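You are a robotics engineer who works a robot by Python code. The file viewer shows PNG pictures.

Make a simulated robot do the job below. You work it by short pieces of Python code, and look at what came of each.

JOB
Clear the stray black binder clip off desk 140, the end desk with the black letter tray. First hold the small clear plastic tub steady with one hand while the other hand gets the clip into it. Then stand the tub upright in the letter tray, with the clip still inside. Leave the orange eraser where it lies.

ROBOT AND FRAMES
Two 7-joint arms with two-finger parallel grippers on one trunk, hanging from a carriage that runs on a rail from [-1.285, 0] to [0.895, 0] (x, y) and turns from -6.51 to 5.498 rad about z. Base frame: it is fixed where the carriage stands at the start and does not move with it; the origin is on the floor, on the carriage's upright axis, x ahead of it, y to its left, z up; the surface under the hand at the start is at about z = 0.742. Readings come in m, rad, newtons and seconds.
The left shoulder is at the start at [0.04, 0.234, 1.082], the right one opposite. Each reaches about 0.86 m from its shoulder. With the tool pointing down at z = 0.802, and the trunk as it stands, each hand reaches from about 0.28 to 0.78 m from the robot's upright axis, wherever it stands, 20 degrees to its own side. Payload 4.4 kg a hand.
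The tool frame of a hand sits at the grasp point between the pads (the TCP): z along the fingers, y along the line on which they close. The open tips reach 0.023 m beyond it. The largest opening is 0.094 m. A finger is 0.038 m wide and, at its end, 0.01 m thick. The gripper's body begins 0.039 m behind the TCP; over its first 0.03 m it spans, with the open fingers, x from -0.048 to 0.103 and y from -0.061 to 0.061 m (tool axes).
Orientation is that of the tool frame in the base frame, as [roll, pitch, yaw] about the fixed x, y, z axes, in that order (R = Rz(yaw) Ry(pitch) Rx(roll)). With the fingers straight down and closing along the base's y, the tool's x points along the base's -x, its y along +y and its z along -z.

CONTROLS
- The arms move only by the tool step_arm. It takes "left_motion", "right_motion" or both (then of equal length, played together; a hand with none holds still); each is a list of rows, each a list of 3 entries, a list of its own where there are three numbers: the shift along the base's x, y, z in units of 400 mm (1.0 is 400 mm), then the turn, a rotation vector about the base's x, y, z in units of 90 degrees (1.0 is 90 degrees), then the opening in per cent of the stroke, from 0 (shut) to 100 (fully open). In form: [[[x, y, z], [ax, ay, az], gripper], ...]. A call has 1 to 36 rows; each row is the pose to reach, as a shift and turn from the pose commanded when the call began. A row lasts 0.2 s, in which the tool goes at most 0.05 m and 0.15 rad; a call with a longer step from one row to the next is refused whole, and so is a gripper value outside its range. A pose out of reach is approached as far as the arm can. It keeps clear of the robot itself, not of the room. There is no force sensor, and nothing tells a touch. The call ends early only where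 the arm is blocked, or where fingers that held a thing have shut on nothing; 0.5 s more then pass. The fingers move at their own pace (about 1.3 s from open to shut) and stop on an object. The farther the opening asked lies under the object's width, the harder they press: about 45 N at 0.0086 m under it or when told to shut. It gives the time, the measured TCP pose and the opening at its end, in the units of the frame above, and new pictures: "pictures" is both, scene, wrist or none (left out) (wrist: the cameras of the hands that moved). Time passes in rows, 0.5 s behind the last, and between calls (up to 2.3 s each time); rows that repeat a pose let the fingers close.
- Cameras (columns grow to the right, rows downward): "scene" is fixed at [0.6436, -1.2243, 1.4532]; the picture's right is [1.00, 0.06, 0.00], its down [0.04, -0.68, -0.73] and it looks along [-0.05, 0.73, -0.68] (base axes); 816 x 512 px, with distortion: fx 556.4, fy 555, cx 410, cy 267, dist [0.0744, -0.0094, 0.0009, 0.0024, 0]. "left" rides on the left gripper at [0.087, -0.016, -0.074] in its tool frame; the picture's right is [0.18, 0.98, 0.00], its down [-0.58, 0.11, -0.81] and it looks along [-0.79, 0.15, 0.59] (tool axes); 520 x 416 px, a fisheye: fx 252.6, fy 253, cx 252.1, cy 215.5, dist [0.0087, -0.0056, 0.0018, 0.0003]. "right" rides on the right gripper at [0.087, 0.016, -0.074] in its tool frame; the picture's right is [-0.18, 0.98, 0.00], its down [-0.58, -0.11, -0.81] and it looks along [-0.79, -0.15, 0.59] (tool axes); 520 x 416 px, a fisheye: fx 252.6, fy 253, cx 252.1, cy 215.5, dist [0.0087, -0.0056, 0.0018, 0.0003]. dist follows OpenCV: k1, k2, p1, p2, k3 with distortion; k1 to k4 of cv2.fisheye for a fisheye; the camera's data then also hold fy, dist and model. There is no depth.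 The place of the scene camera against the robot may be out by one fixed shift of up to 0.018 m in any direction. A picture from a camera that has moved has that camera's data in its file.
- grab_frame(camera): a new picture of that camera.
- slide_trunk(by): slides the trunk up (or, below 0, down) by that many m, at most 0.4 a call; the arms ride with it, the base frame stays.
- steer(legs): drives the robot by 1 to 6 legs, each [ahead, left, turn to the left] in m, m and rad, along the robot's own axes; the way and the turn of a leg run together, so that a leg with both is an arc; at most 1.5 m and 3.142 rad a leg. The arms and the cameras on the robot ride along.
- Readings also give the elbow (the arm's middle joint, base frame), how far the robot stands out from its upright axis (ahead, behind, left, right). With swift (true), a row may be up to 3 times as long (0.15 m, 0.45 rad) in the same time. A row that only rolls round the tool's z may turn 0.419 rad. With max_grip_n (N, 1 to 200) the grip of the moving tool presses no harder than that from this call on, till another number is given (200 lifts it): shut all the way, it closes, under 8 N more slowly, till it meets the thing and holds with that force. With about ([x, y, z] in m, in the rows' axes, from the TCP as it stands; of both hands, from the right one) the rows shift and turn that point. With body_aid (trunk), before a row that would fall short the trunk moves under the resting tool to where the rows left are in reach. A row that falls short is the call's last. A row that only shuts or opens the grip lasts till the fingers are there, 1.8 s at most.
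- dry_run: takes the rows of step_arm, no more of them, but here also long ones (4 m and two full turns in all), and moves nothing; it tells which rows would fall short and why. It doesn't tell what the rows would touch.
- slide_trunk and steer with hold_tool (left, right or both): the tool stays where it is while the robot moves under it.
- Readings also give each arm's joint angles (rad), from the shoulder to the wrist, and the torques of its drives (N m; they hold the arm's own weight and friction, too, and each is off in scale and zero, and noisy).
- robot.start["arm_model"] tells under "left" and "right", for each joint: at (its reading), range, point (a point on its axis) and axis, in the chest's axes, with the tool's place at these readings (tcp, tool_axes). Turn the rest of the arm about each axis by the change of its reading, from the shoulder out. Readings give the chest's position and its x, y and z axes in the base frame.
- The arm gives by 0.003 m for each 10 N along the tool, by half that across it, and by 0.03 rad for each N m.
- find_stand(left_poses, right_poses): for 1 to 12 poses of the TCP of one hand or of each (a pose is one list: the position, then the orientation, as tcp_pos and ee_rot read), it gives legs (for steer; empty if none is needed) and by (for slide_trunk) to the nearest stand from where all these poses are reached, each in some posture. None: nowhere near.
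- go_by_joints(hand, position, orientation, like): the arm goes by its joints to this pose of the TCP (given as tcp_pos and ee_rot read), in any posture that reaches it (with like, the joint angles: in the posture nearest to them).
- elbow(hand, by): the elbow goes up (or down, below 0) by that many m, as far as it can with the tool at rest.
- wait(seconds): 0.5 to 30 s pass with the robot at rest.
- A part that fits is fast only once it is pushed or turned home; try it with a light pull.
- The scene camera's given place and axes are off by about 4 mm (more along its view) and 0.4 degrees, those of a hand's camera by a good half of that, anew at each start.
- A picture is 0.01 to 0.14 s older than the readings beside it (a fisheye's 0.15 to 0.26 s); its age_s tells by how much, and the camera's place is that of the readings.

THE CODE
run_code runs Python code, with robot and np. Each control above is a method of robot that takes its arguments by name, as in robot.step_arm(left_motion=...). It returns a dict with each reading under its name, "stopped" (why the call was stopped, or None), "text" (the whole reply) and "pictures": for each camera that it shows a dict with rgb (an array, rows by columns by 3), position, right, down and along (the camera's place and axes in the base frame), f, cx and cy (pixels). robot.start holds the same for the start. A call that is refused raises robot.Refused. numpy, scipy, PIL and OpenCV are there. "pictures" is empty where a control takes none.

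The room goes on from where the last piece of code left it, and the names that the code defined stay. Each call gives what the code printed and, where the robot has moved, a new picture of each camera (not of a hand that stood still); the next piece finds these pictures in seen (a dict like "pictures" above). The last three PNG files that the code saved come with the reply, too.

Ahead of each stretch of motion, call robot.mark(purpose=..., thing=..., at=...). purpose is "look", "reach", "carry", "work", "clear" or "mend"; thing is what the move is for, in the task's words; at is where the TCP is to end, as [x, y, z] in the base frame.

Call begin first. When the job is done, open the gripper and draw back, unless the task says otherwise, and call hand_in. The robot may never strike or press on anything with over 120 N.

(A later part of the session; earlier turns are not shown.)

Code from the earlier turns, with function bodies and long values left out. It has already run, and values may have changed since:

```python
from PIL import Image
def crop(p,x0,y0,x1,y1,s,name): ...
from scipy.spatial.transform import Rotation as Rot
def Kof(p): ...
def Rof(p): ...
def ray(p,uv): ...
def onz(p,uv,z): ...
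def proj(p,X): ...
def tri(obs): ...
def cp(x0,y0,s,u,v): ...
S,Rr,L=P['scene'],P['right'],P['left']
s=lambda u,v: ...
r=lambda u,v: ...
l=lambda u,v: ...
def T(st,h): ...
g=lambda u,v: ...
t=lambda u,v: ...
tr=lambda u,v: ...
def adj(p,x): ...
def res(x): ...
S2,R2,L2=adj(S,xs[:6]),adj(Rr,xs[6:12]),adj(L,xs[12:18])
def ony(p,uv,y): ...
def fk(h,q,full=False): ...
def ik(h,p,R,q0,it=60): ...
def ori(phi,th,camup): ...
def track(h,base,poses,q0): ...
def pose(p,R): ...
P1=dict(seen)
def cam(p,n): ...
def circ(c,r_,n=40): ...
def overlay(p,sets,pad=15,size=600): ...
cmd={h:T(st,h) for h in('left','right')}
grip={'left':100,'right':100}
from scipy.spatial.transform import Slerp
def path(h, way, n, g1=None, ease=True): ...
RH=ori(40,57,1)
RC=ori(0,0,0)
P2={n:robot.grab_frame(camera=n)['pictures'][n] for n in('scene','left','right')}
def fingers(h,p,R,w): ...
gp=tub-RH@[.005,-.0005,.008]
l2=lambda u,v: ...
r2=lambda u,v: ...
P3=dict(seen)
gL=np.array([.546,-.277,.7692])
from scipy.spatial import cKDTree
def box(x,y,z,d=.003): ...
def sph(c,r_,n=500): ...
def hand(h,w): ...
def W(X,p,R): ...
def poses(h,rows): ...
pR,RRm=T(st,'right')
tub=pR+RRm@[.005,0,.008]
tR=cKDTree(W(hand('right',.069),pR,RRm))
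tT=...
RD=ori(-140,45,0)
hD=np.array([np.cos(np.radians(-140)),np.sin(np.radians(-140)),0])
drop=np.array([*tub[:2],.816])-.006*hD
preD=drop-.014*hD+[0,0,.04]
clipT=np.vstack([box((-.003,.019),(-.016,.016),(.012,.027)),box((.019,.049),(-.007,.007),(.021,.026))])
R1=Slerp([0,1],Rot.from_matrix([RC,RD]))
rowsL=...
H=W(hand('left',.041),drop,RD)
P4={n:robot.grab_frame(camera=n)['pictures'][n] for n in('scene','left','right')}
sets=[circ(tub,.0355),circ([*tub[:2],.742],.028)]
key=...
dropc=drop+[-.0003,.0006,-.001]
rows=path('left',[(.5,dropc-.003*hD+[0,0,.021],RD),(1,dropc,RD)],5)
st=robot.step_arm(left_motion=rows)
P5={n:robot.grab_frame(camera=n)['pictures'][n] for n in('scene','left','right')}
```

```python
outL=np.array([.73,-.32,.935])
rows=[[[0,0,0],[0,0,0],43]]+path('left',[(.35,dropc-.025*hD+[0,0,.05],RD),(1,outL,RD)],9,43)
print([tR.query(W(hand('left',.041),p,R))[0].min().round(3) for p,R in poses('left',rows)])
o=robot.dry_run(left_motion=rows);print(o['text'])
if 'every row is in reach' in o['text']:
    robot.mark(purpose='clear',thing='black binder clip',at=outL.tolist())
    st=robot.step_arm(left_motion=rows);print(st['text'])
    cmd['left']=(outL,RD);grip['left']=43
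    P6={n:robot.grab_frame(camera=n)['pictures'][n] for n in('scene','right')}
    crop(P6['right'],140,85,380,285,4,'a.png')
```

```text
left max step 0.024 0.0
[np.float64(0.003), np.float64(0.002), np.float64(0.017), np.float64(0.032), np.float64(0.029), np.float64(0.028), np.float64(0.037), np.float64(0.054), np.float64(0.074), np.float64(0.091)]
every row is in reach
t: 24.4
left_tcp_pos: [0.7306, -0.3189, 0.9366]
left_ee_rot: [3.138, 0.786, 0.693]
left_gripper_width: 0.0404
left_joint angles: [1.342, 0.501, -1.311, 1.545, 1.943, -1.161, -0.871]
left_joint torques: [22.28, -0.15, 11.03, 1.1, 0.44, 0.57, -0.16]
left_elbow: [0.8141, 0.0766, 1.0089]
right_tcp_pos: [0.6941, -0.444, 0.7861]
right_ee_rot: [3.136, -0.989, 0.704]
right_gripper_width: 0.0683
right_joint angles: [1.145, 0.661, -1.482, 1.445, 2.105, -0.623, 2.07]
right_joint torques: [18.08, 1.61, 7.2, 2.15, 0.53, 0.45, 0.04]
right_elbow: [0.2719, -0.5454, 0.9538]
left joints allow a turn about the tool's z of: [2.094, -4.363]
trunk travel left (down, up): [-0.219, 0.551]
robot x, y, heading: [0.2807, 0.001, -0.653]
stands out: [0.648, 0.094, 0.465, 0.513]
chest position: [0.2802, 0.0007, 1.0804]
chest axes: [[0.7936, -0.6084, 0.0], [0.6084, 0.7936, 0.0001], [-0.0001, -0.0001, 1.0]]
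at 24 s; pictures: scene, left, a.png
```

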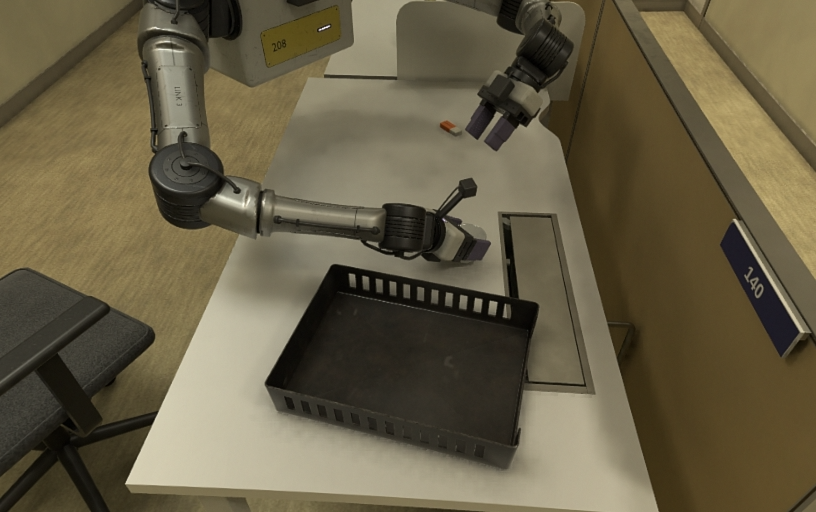

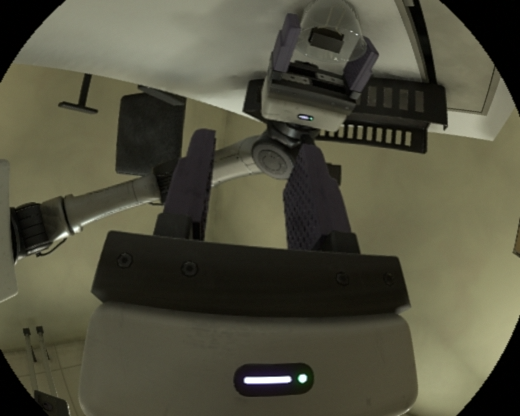

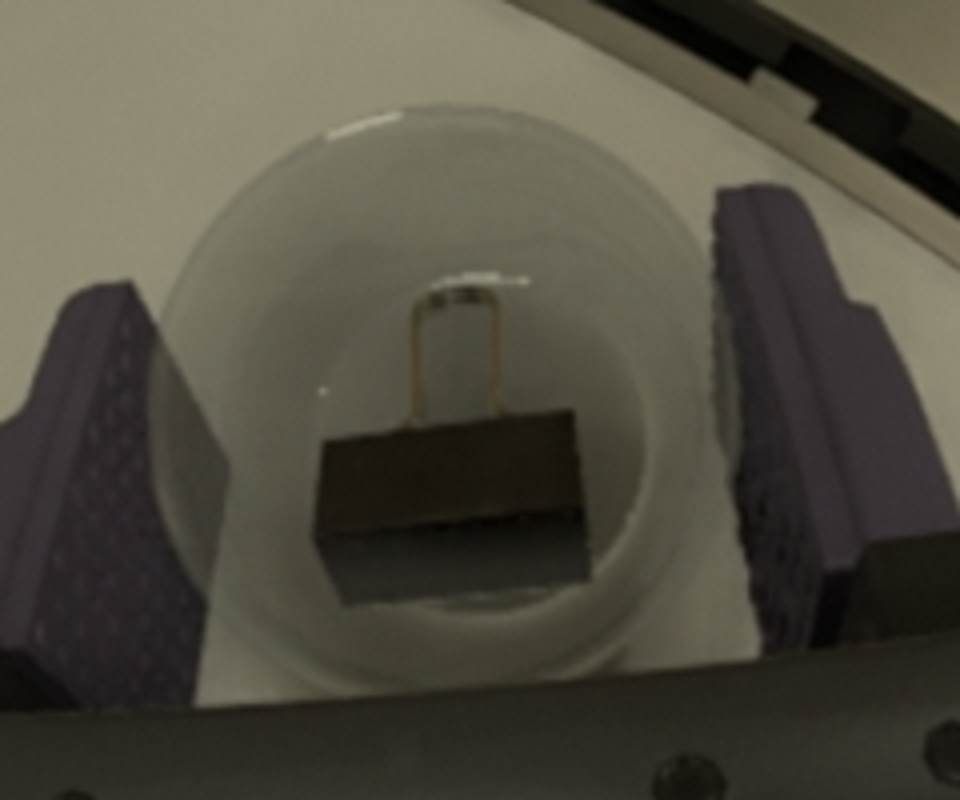

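```python
P6['left']=robot.grab_frame(camera='left')['pictures']['left']
c6=lambda u,v:cp(140,85,4,u,v)
for z in(.765,.775,.78,.786):
    a,b=onz(P6['right'],c6(313,537),z),onz(P6['right'],c6(584,508),z);print(z,np.linalg.norm(a-b))
print('floor centre',tri([(Rr,tr(505,462)),(P1['right'],(322,146))]))
print('scuff',tri([(S2,t(594,365)),(P2['right'],(463,326))]))
crop(P6['left'],270,0,390,100,7,'a.png');crop(P2['right'],400,140,520,380,4,'b.png');crop(P1['right'],220,50,400,230,5,'c.png')
TC=np.array([[.472,-.551],[.807,-.622],[.756,-.865],[.421,-.793]])
wall=np.vstack([np.c_[np.linspace(TC[i],TC[(i+1)%4],100),np.full(100,z)] for i in range(4) for z in np.linspace(.745,.81,14)]);tW=cKDTree(wall)
for ph in (0,10,20):
  for c in [(.63,-.70),(.65,-.70),(.66,-.71)]:
    RP_=ori(ph,57,1);pp=np.array([*c,.789])-RP_@[.005,0,.008]
    o=track('right',(.281,-.653,1.081),[(pp,RP_)],st['right_joint angles'])[0]
    fore=np.linspace(o[2],o[3],30)
    print(ph,c,'hand',tW.query(W(hand('right',.094),pp,RP_))[0].min().round(3),'fore',(tW.query(fore)[0].min()-.045).round(3),o[0])
```

```text
0.765 0.037436311329301496
0.775 0.03465707515043727
0.78 0.03326745706100517
0.786 0.03159991535368654
floor centre (array([ 0.6133, -0.7084,  0.7492]), [array([ 0.1, -0.4]), array([0.1, 0.4])])
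scuff (array([ 0.6708, -0.6975,  0.7497]), [array([ 0.1, -0. ]), array([-0.1,  0.1])])
0 (0.63, -0.7) hand 0.028 fore 0.032 [ 1.15  0.87 -1.45  1.18  2.14 -0.41  2.25]
0 (0.65, -0.7) hand 0.04 fore 0.038 [ 1.16  0.82 -1.45  1.12  2.14 -0.43  2.25]
0 (0.66, -0.71) hand 0.049 fore 0.041 [ 1.16  0.77 -1.41  1.03  2.16 -0.47  2.2 ]
10 (0.63, -0.7) hand 0.032 fore 0.033 [ 1.1   0.82 -1.31  1.05  2.26 -0.65  1.97]
10 (0.65, -0.7) hand 0.045 fore 0.038 [ 1.12  0.76 -1.31  0.98  2.26 -0.67  1.96]
10 (0.66, -0.71) hand 0.039 fore 0.042 [ 1.13  0.71 -1.3   0.87  2.27 -0.71  1.92]
20 (0.63, -0.7) hand 0.03 fore 0.036 [ 1.11  0.75 -1.26  0.88  2.33 -0.89  1.75]
20 (0.65, -0.7) hand 0.034 fore 0.042 [ 1.13  0.69 -1.26  0.79  2.33 -0.91  1.74]
20 (0.66, -0.71) hand 0.027 fore 0.041 [ 1.15  0.62 -1.25  0.65  2.33 -0.97  1.69]
at 24 s; pictures: a.png, b.png, c.png
```

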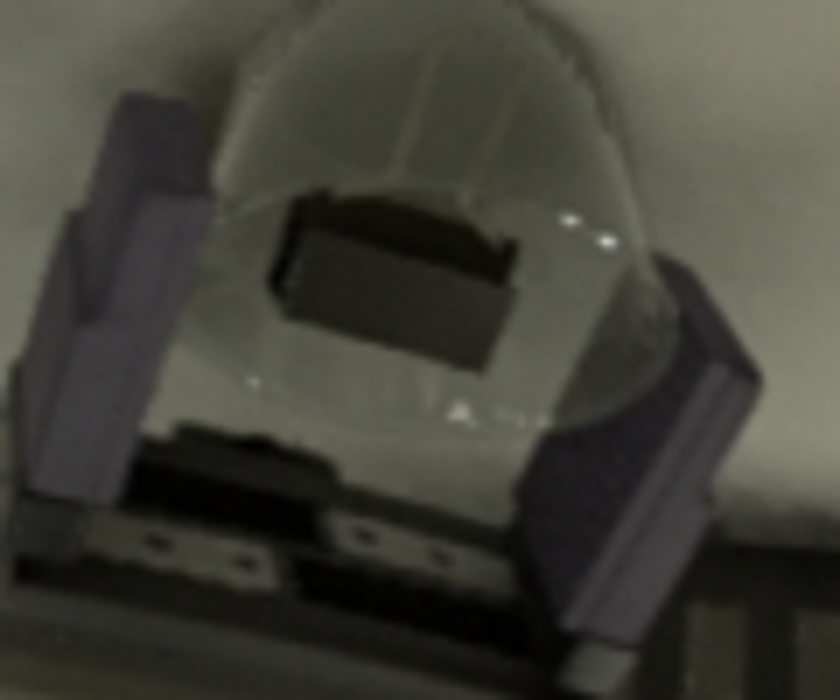

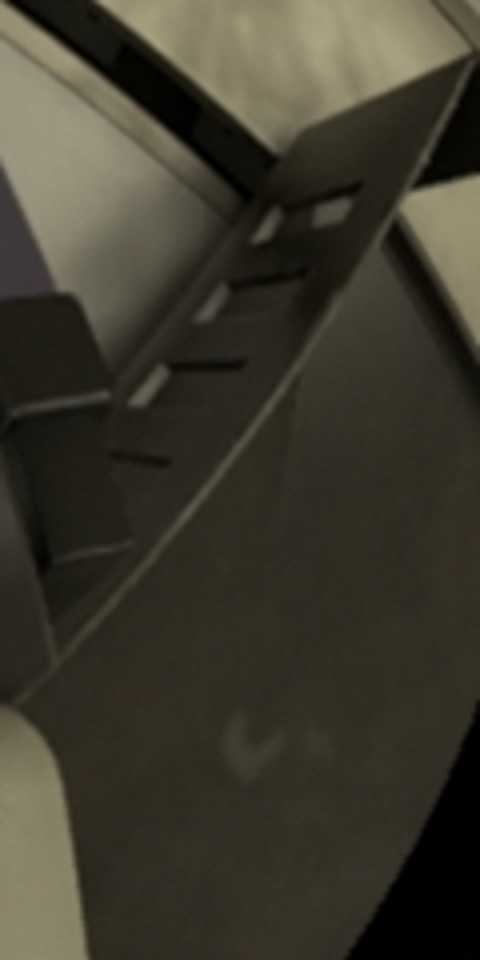

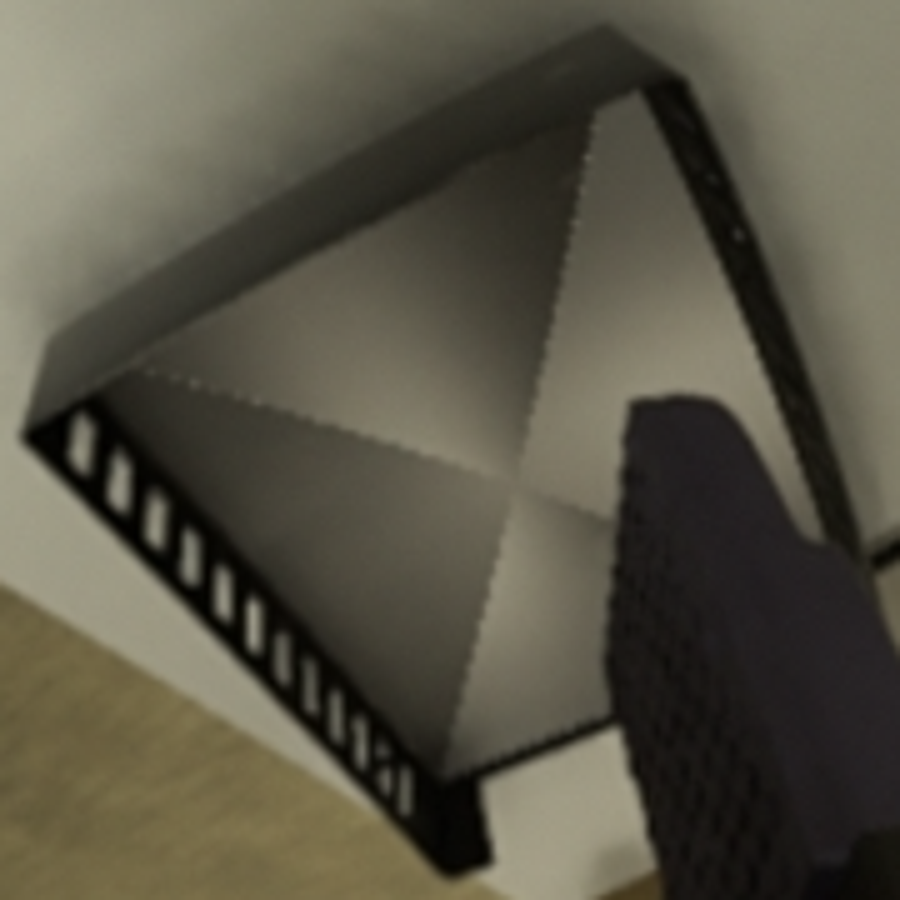

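```python
c7=lambda u,v:cp(270,0,7,u,v)
for a,b in [((313,537),(514,290)),((584,508),(297,226)),((343,605),(484,374)),((591,580),(282,316)),((325,442),(517,240)),((572,409),(297,195))]:
    print(tri([(P6['right'],c6(*a)),(P6['left'],c7(*b))]))
RP_=ori(5,57,1);place=np.array([.65,-.705,.792])-RP_@[.005,0,.008];hov=place+[0,0,.03]
sl=Slerp([0,1],Rot.from_matrix([RH,RP_]))
rows=path('right',[(.27,gp+[-.004,-.018,.09],sl(.12).as_matrix()),(.52,[.67,-.58,.895],sl(.55).as_matrix()),(.78,[.646,-.692,.88],sl(.92).as_matrix()),(1,hov,RP_)],18)
tubT=(np.vstack([circ([*tub[:2],.742],.028),circ(tub,.036)])-gp)@RH
tL=cKDTree(W(hand('left',.041),*cmd['left']))
cl=np.array([[tW.query(W(hand('right',.069),p,R))[0].min(),tW.query(W(tubT,p,R))[0].min(),tL.query(W(hand('right',.069),p,R))[0].min()] for p,R in poses('right',rows)]);print(cl.min(0))
o=robot.dry_run(right_motion=rows);print(o['text'])
if 'every row is in reach' in o['text'] and cl.min()>.02:
    robot.mark(purpose='carry',thing='small clear plastic tub',at=place.tolist())
    st=robot.step_arm(right_motion=rows);print(st['text'])
    cmd['right']=(hov,RP_)
    P7={n:robot.grab_frame(camera=n)['pictures'][n] for n in('scene','right','left')}
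    crop(P7['right'],140,85,380,285,4,'a.png');crop(P7['scene'],340,260,520,410,6,'b.png')
```

```text
(array([ 0.6927, -0.4383,  0.7805]), [array([ 27.6, -21.1]), array([-16.2,   2.4])])
(array([ 0.6858, -0.4487,  0.7596]), [array([-25.3,  10.9]), array([14.3,  1.9])])
(array([ 0.6871, -0.447 ,  0.7891]), [array([ 25.6, -19. ]), array([-13.4,   2.1])])
(array([ 0.6789, -0.4556,  0.771 ]), [array([-26.1,  11.3]), array([13.3,  1.5])])
(array([ 0.6996, -0.4307,  0.7759]), [array([ 21.7, -15.8]), array([-13.7,   1.2])])
(array([ 0.6943, -0.4387,  0.7633]), [array([-29.4,  12.4]), array([17. ,  2.8])])
right max step 0.038 0.07
[0.0406 0.04   0.0812]
every row is in reach
t: 28.4
left_tcp_pos: [0.7288, -0.32, 0.9364]
left_ee_rot: [3.139, 0.787, 0.693]
left_gripper_width: 0.0404
left_joint angles: [1.342, 0.499, -1.311, 1.543, 1.943, -1.161, -0.874]
left_joint torques: [21.89, 0.16, 10.88, 1.63, 0.36, 0.65, -0.1]
left_elbow: [0.8141, 0.0766, 1.0089]
right_tcp_pos: [0.6401, -0.7045, 0.8221]
right_ee_rot: [-3.139, -0.991, 0.085]
right_gripper_width: 0.0683
right_joint angles: [1.19, 0.817, -1.388, 1.087, 2.171, -0.574, 2.169]
right_joint torques: [19.14, 3.69, 6.51, 1.45, 0.33, 0.66, 0.08]
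right_elbow: [0.2208, -0.5684, 0.9857]
right joints allow a turn about the tool's z of: [1.222, -5.236]
trunk travel left (down, up): [-0.219, 0.551]
robot x, y, heading: [0.2807, 0.001, -0.653]
stands out: [0.767, 0.094, 0.465, 0.557]
chest position: [0.2806, 0.0008, 1.0814]
chest axes: [[0.7936, -0.6084, -0.0001], [0.6084, 0.7936, 0.0001], [0.0, -0.0002, 1.0]]
at 28 s; pictures: scene, right, a.png, b.png
```

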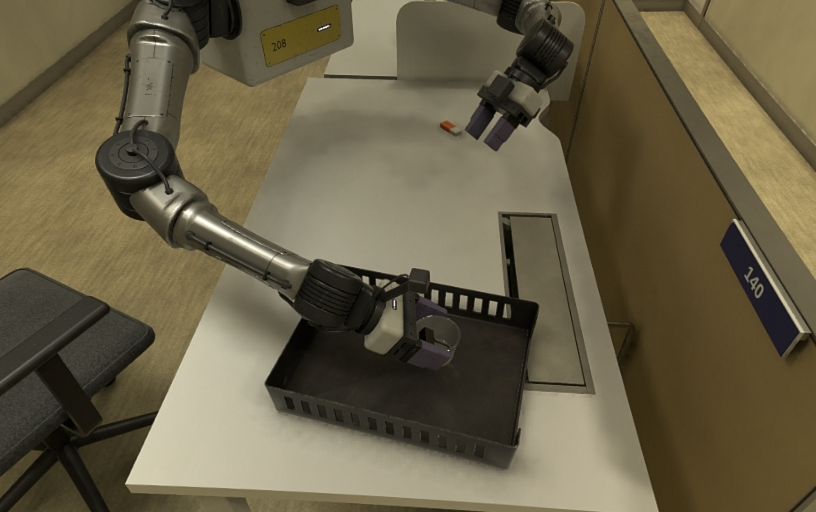

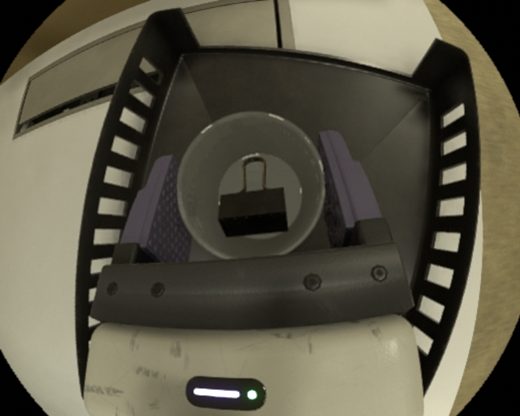

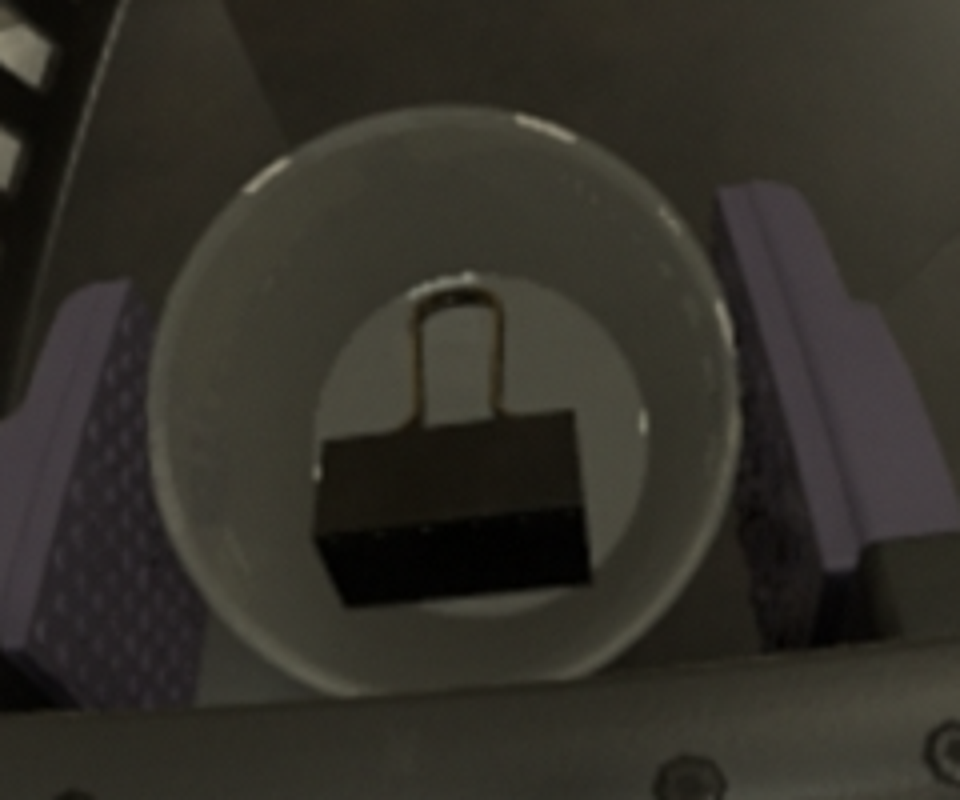

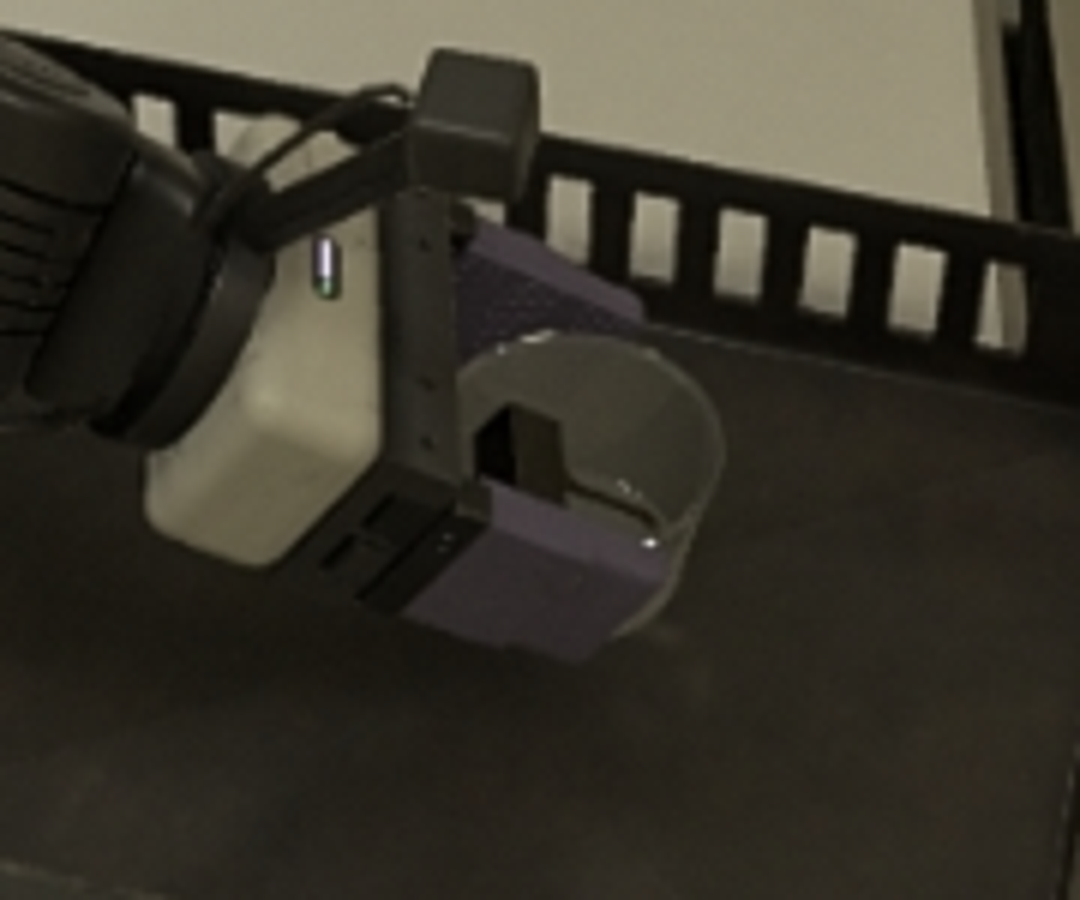

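```python
for a,b in [((584,508),(514,290)),((313,537),(297,226)),((591,580),(484,374)),((343,605),(282,316)),((572,409),(517,240)),((325,442),(297,195))]:
    print(tri([(P6['right'],c6(*a)),(P6['left'],c7(*b))]))
print('floor corner',tri([(P7['right'],(184,55)),(S2,t(835,270))]))
print('hatch corner',tri([(P7['right'],(13,138)),(S2,(499,212))]),tri([(P2['right'],(196,42)),(S2,(499,212))]),tri([(P3['right'],(174,46)),(S2,(499,212))]))
print('rim corner',tri([(P7['right'],(152,15)),(S2,t(866,192))]),tri([(P7['right'],(467,52)),(S2,t(803,622))]))
def gam(p):q=dict(p);q['rgb']=(255*(p['rgb']/255.)**.55).astype(np.uint8);return q
crop(gam(P7['right']),70,0,270,200,5,'a.png');crop(gam(S),440,270,560,380,8,'b.png')
```

```text
(array([ 0.6998, -0.4579,  0.7659]), [array([ 2.5, -1.5]), array([-1.4, -0.2])])
(array([ 0.6769, -0.4302,  0.7675]), [array([ 3.5, -2.1]), array([-2.1,  0.3])])
(array([ 0.6925, -0.464 ,  0.7773]), [array([ 2.4, -1.5]), array([-1.3, -0.1])])
(array([ 0.6715, -0.4398,  0.777 ]), [array([ 0.4, -0.2]), array([-0.2,  0. ])])
(array([ 0.7077, -0.448 ,  0.7646]), [array([-1.9,  1.1]), array([1.1, 0.2])])
(array([ 0.6853, -0.4228,  0.7681]), [array([-2. ,  1.2]), array([ 1.3, -0.1])])
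floor corner (array([ 0.799 , -0.6239,  0.7444]), [array([-1.6, -0.9]), array([-0.5,  1.1])])
hatch corner (array([ 0.7707, -0.2996,  0.7367]), [array([ 0.4, -0.4]), array([-0.3, -0.3])]) (array([ 0.7719, -0.2968,  0.7341]), [array([0.1, 0.3]), array([ 0.1, -0.1])]) (array([ 0.7729, -0.2904,  0.7297]), [array([0.3, 0.7]), array([ 0.2, -0.3])])
rim corner (array([ 0.8088, -0.6153,  0.7996]), [array([-0.5, -0.1]), array([-0. ,  0.3])]) (array([ 0.7537, -0.8655,  0.8057]), [array([-1.1, -2.6]), array([-1.5,  0.9])])
at 28 s; pictures: a.png, b.png
```

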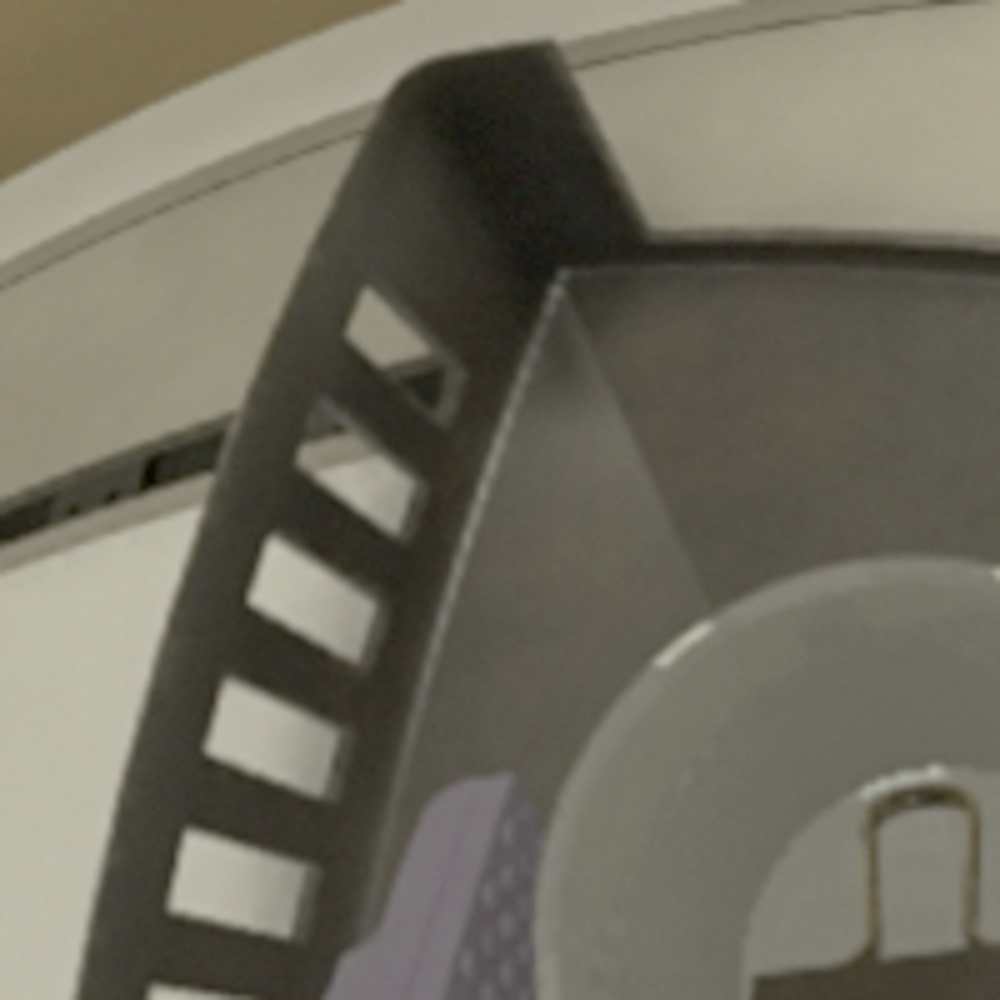

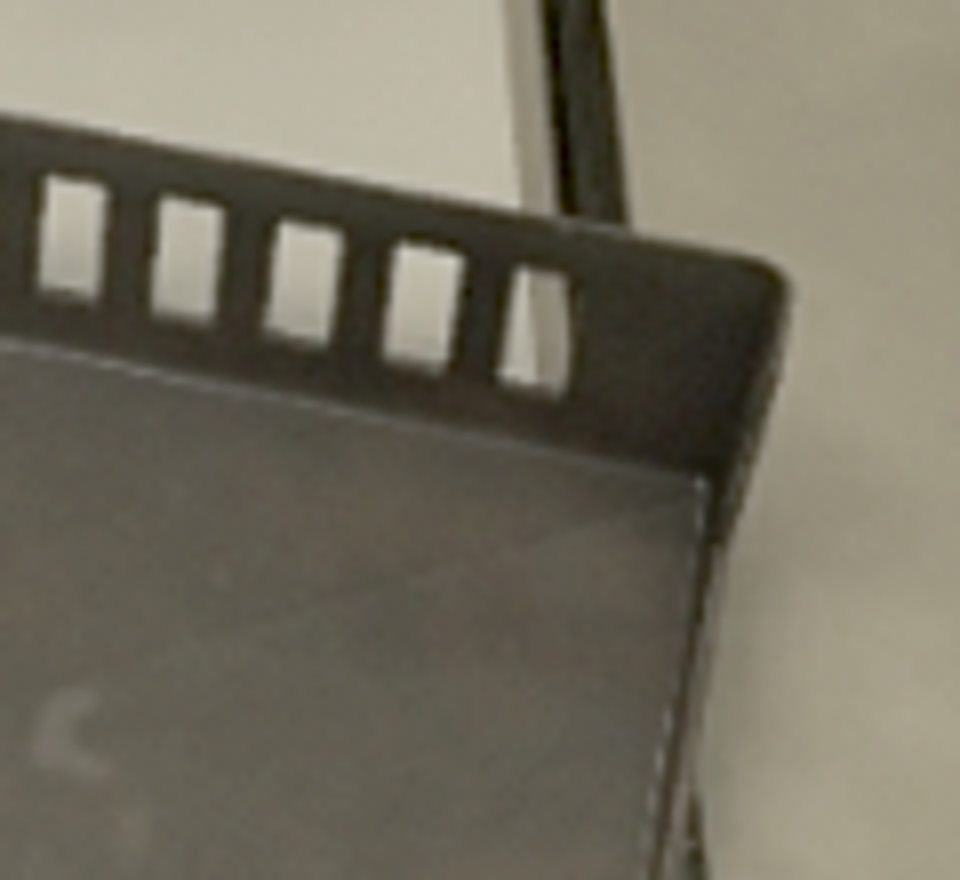

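```python
place=np.array([hov[0],hov[1],.7885])
rows=path('right',[(1,place,RP_)],5)
robot.mark(purpose='carry',thing='small clear plastic tub',at=place.tolist())
st=robot.step_arm(right_motion=rows);print(st['text'])
cmd['right']=(place,RP_)
P8={n:robot.grab_frame(camera=n)['pictures'][n] for n in('scene','right')}
crop(P8['right'],140,85,380,285,4,'a.png');crop(gam(P8['scene']),340,280,520,430,6,'b.png')
```

```text
right max step 0.008 0.0
t: 29.7
left_tcp_pos: [0.7289, -0.3204, 0.9366]
left_ee_rot: [3.139, 0.787, 0.693]
left_gripper_width: 0.0404
left_joint angles: [1.34, 0.499, -1.311, 1.543, 1.943, -1.161, -0.874]
left_joint torques: [21.69, 0.1, 10.89, 1.51, 0.33, 0.7, -0.12]
left_elbow: [0.8139, 0.0773, 1.012]
right_tcp_pos: [0.6408, -0.7044, 0.7903]
right_ee_rot: [3.141, -0.993, 0.086]
right_gripper_width: 0.0686
right_joint angles: [1.121, 0.778, -1.337, 1.023, 2.197, -0.572, 2.08]
right_joint torques: [16.03, 4.13, 4.95, 0.37, 0.08, 0.4, 0.02]
right_elbow: [0.2311, -0.5596, 0.9619]
right joints allow a turn about the tool's z of: [1.222, -5.236]
trunk travel left (down, up): [-0.219, 0.551]
robot x, y, heading: [0.2807, 0.001, -0.653]
stands out: [0.767, 0.094, 0.465, 0.549]
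chest position: [0.2807, 0.0004, 1.0816]
chest axes: [[0.7936, -0.6085, 0.0001], [0.6085, 0.7936, -0.0001], [0.0, 0.0001, 1.0]]
at 30 s; pictures: scene, right, a.png, b.png
```

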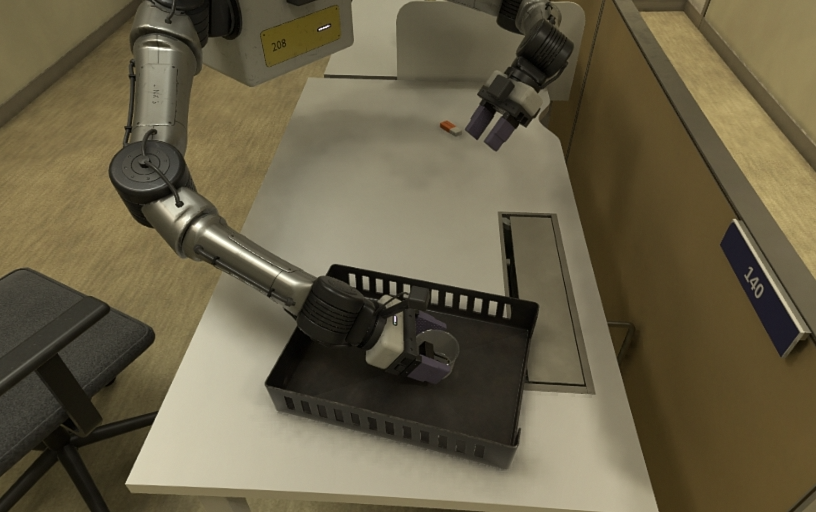

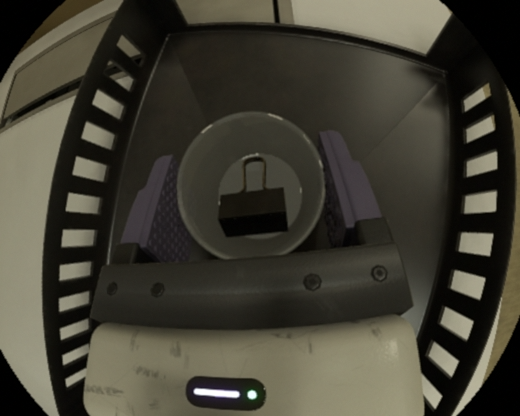

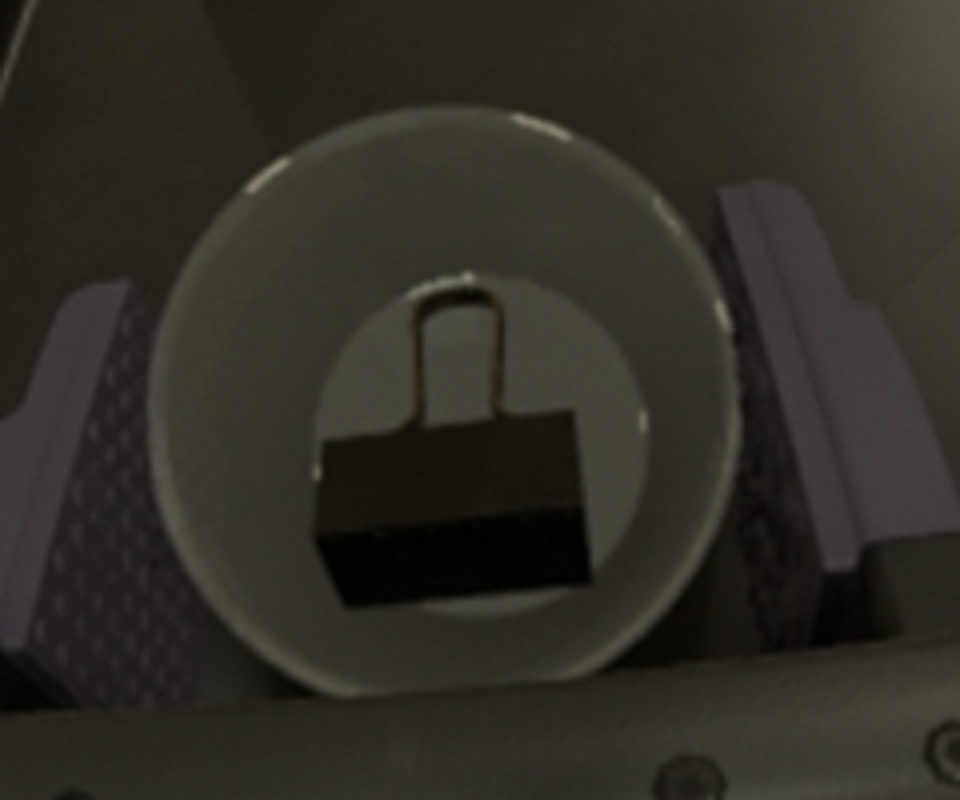

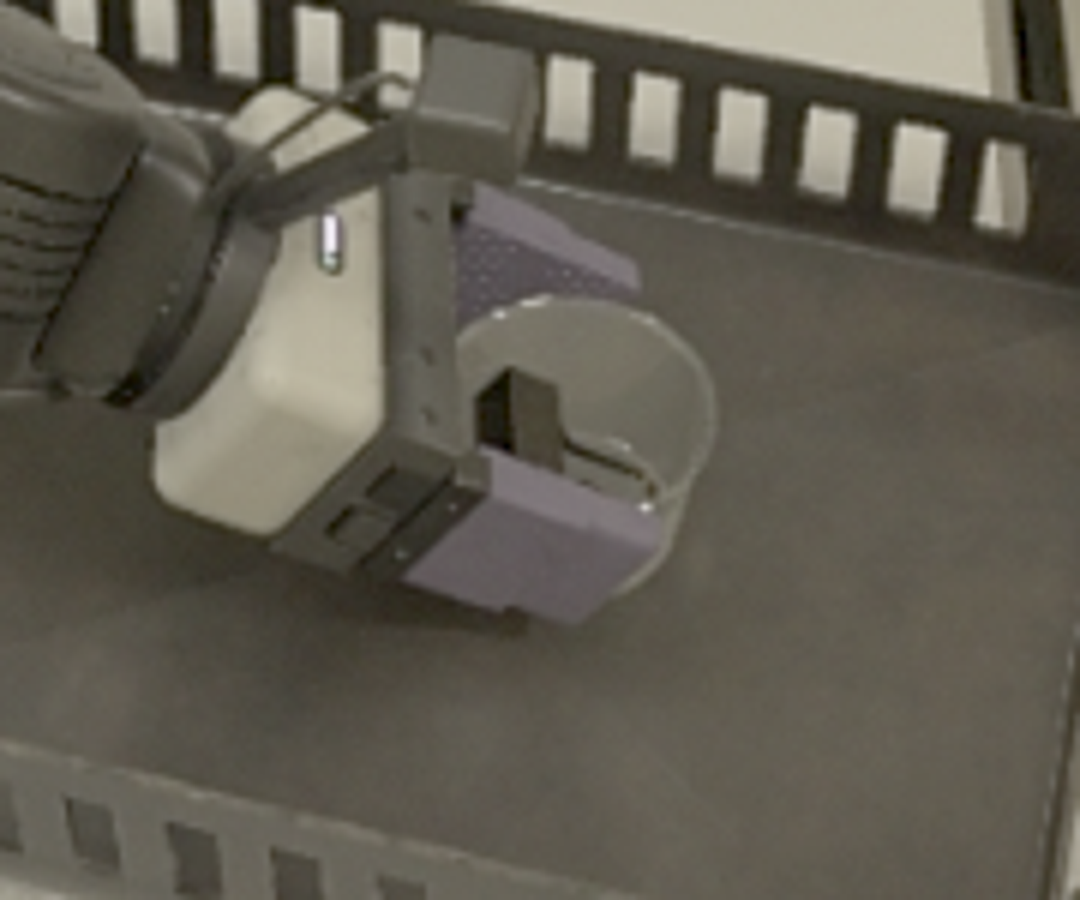

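```python
outR=np.array([.57,-.68,.95])
rows=[[[0,0,0],[0,0,0],100]]+path('right',[(.4,place+[-.025,-.002,.06],RP_),(1,outR,RP_)],8,100)
rl=[[[0,0,0],[0,0,0],100]]*len(rows)
print(min(tW.query(W(hand('right',.094),p,R))[0].min() for p,R in poses('right',rows)))
o=robot.dry_run(right_motion=rows,left_motion=rl);print(o['text'])
if 'every row is in reach' in o['text']:
    robot.mark(purpose='clear',thing='small clear plastic tub',at=outR.tolist())
    st=robot.step_arm(right_motion=rows,left_motion=rl);print(st['text'])
    P9={n:robot.grab_frame(camera=n)['pictures'][n] for n in('scene','right')}
    ss=[circ([.65,-.704,.790],.0355),circ([.65,-.704,.746],.027)]
    Image.fromarray(np.hstack([overlay(gam(cam(P9[n],n)),ss,25,700) for n in('scene','right')])).save('a.png')
    Image.fromarray(((S['rgb'].astype(int)+P9['scene']['rgb'])//2).astype(np.uint8)).save('b.png')
```

```text
right max step 0.027 0.0
0.04257563352241056
every row is in reach
t: 32.8
left_tcp_pos: [0.7287, -0.3202, 0.9365]
left_ee_rot: [3.137, 0.787, 0.693]
left_gripper_width: 0.0937
left_joint angles: [1.34, 0.499, -1.311, 1.543, 1.943, -1.161, -0.874]
left_joint torques: [21.56, 0.1, 10.57, 1.21, 0.3, 0.63, -0.08]
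left_elbow: [0.8133, 0.0782, 1.0113]
right_tcp_pos: [0.5681, -0.6812, 0.9508]
right_ee_rot: [3.141, -0.993, 0.086]
right_gripper_width: 0.0937
right_joint angles: [1.449, 1.117, -1.518, 1.524, 2.023, -0.604, 2.531]
right_joint torques: [15.49, 0.78, 8.3, 0.54, 0.27, 0.81, 0.0]
right_elbow: [0.1236, -0.5799, 1.0596]
left joints allow a turn about the tool's z of: [2.094, -4.363]
right joints allow a turn about the tool's z of: [0.524, -5.585]
trunk travel left (down, up): [-0.219, 0.551]
robot x, y, heading: [0.2807, 0.001, -0.653]
stands out: [0.702, 0.094, 0.465, 0.624]
chest position: [0.2806, 0.0006, 1.0816]
chest axes: [[0.7936, -0.6084, 0.0], [0.6084, 0.7936, 0.0], [0.0001, 0.0, 1.0]]
crop 384 304 6.931
crop 239 87 6.25
at 33 s; pictures: scene, right, left, a.png, b.png
```

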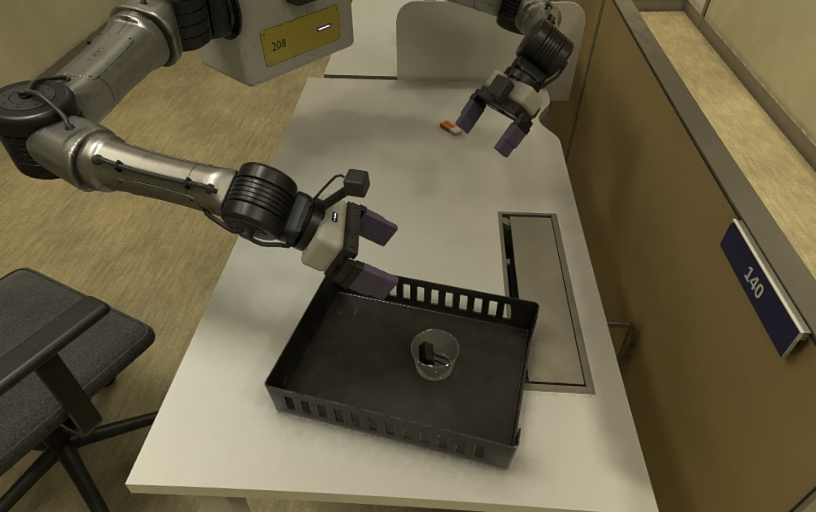

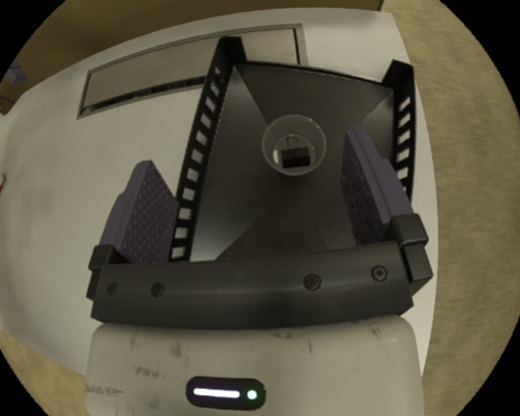

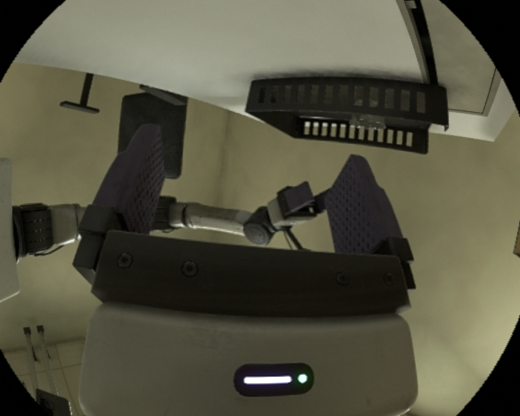

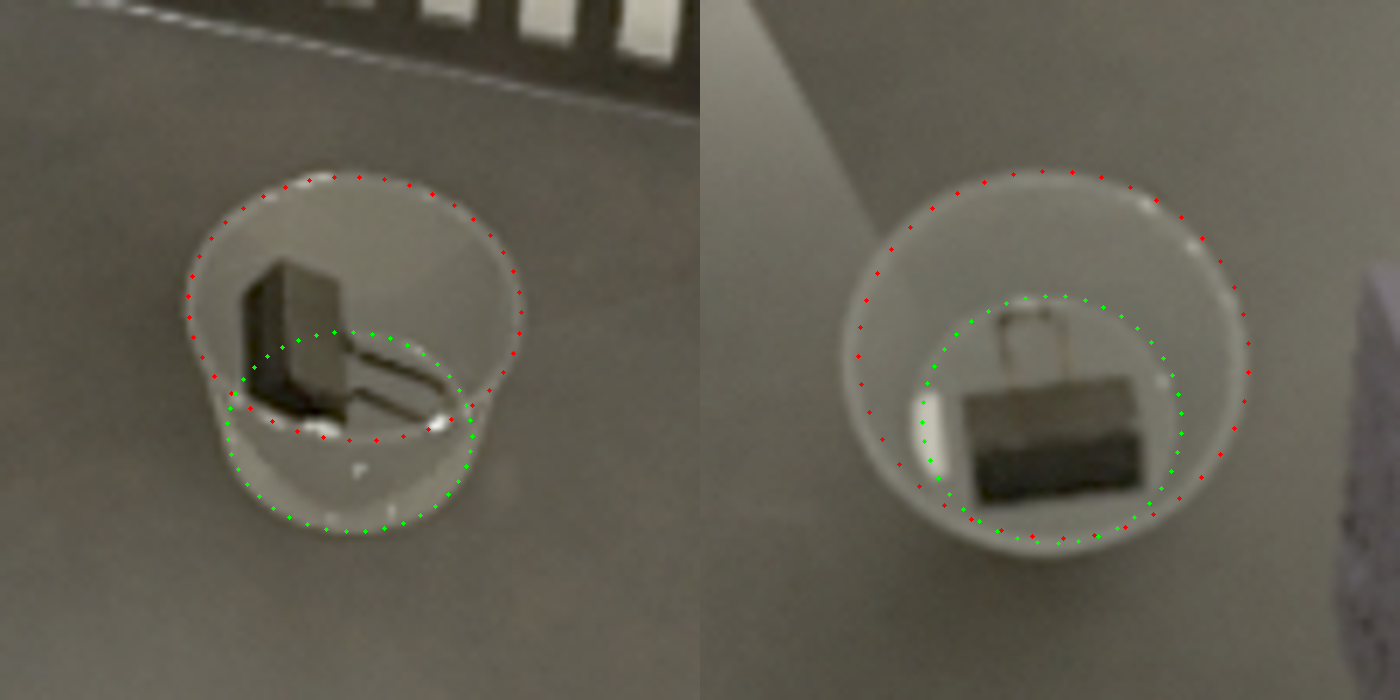

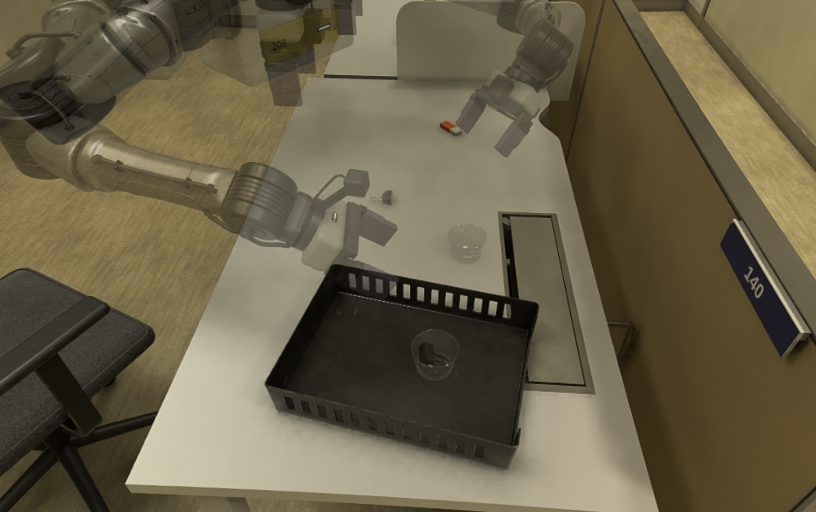

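Request:
hand_in()

```text
Handed in.
```

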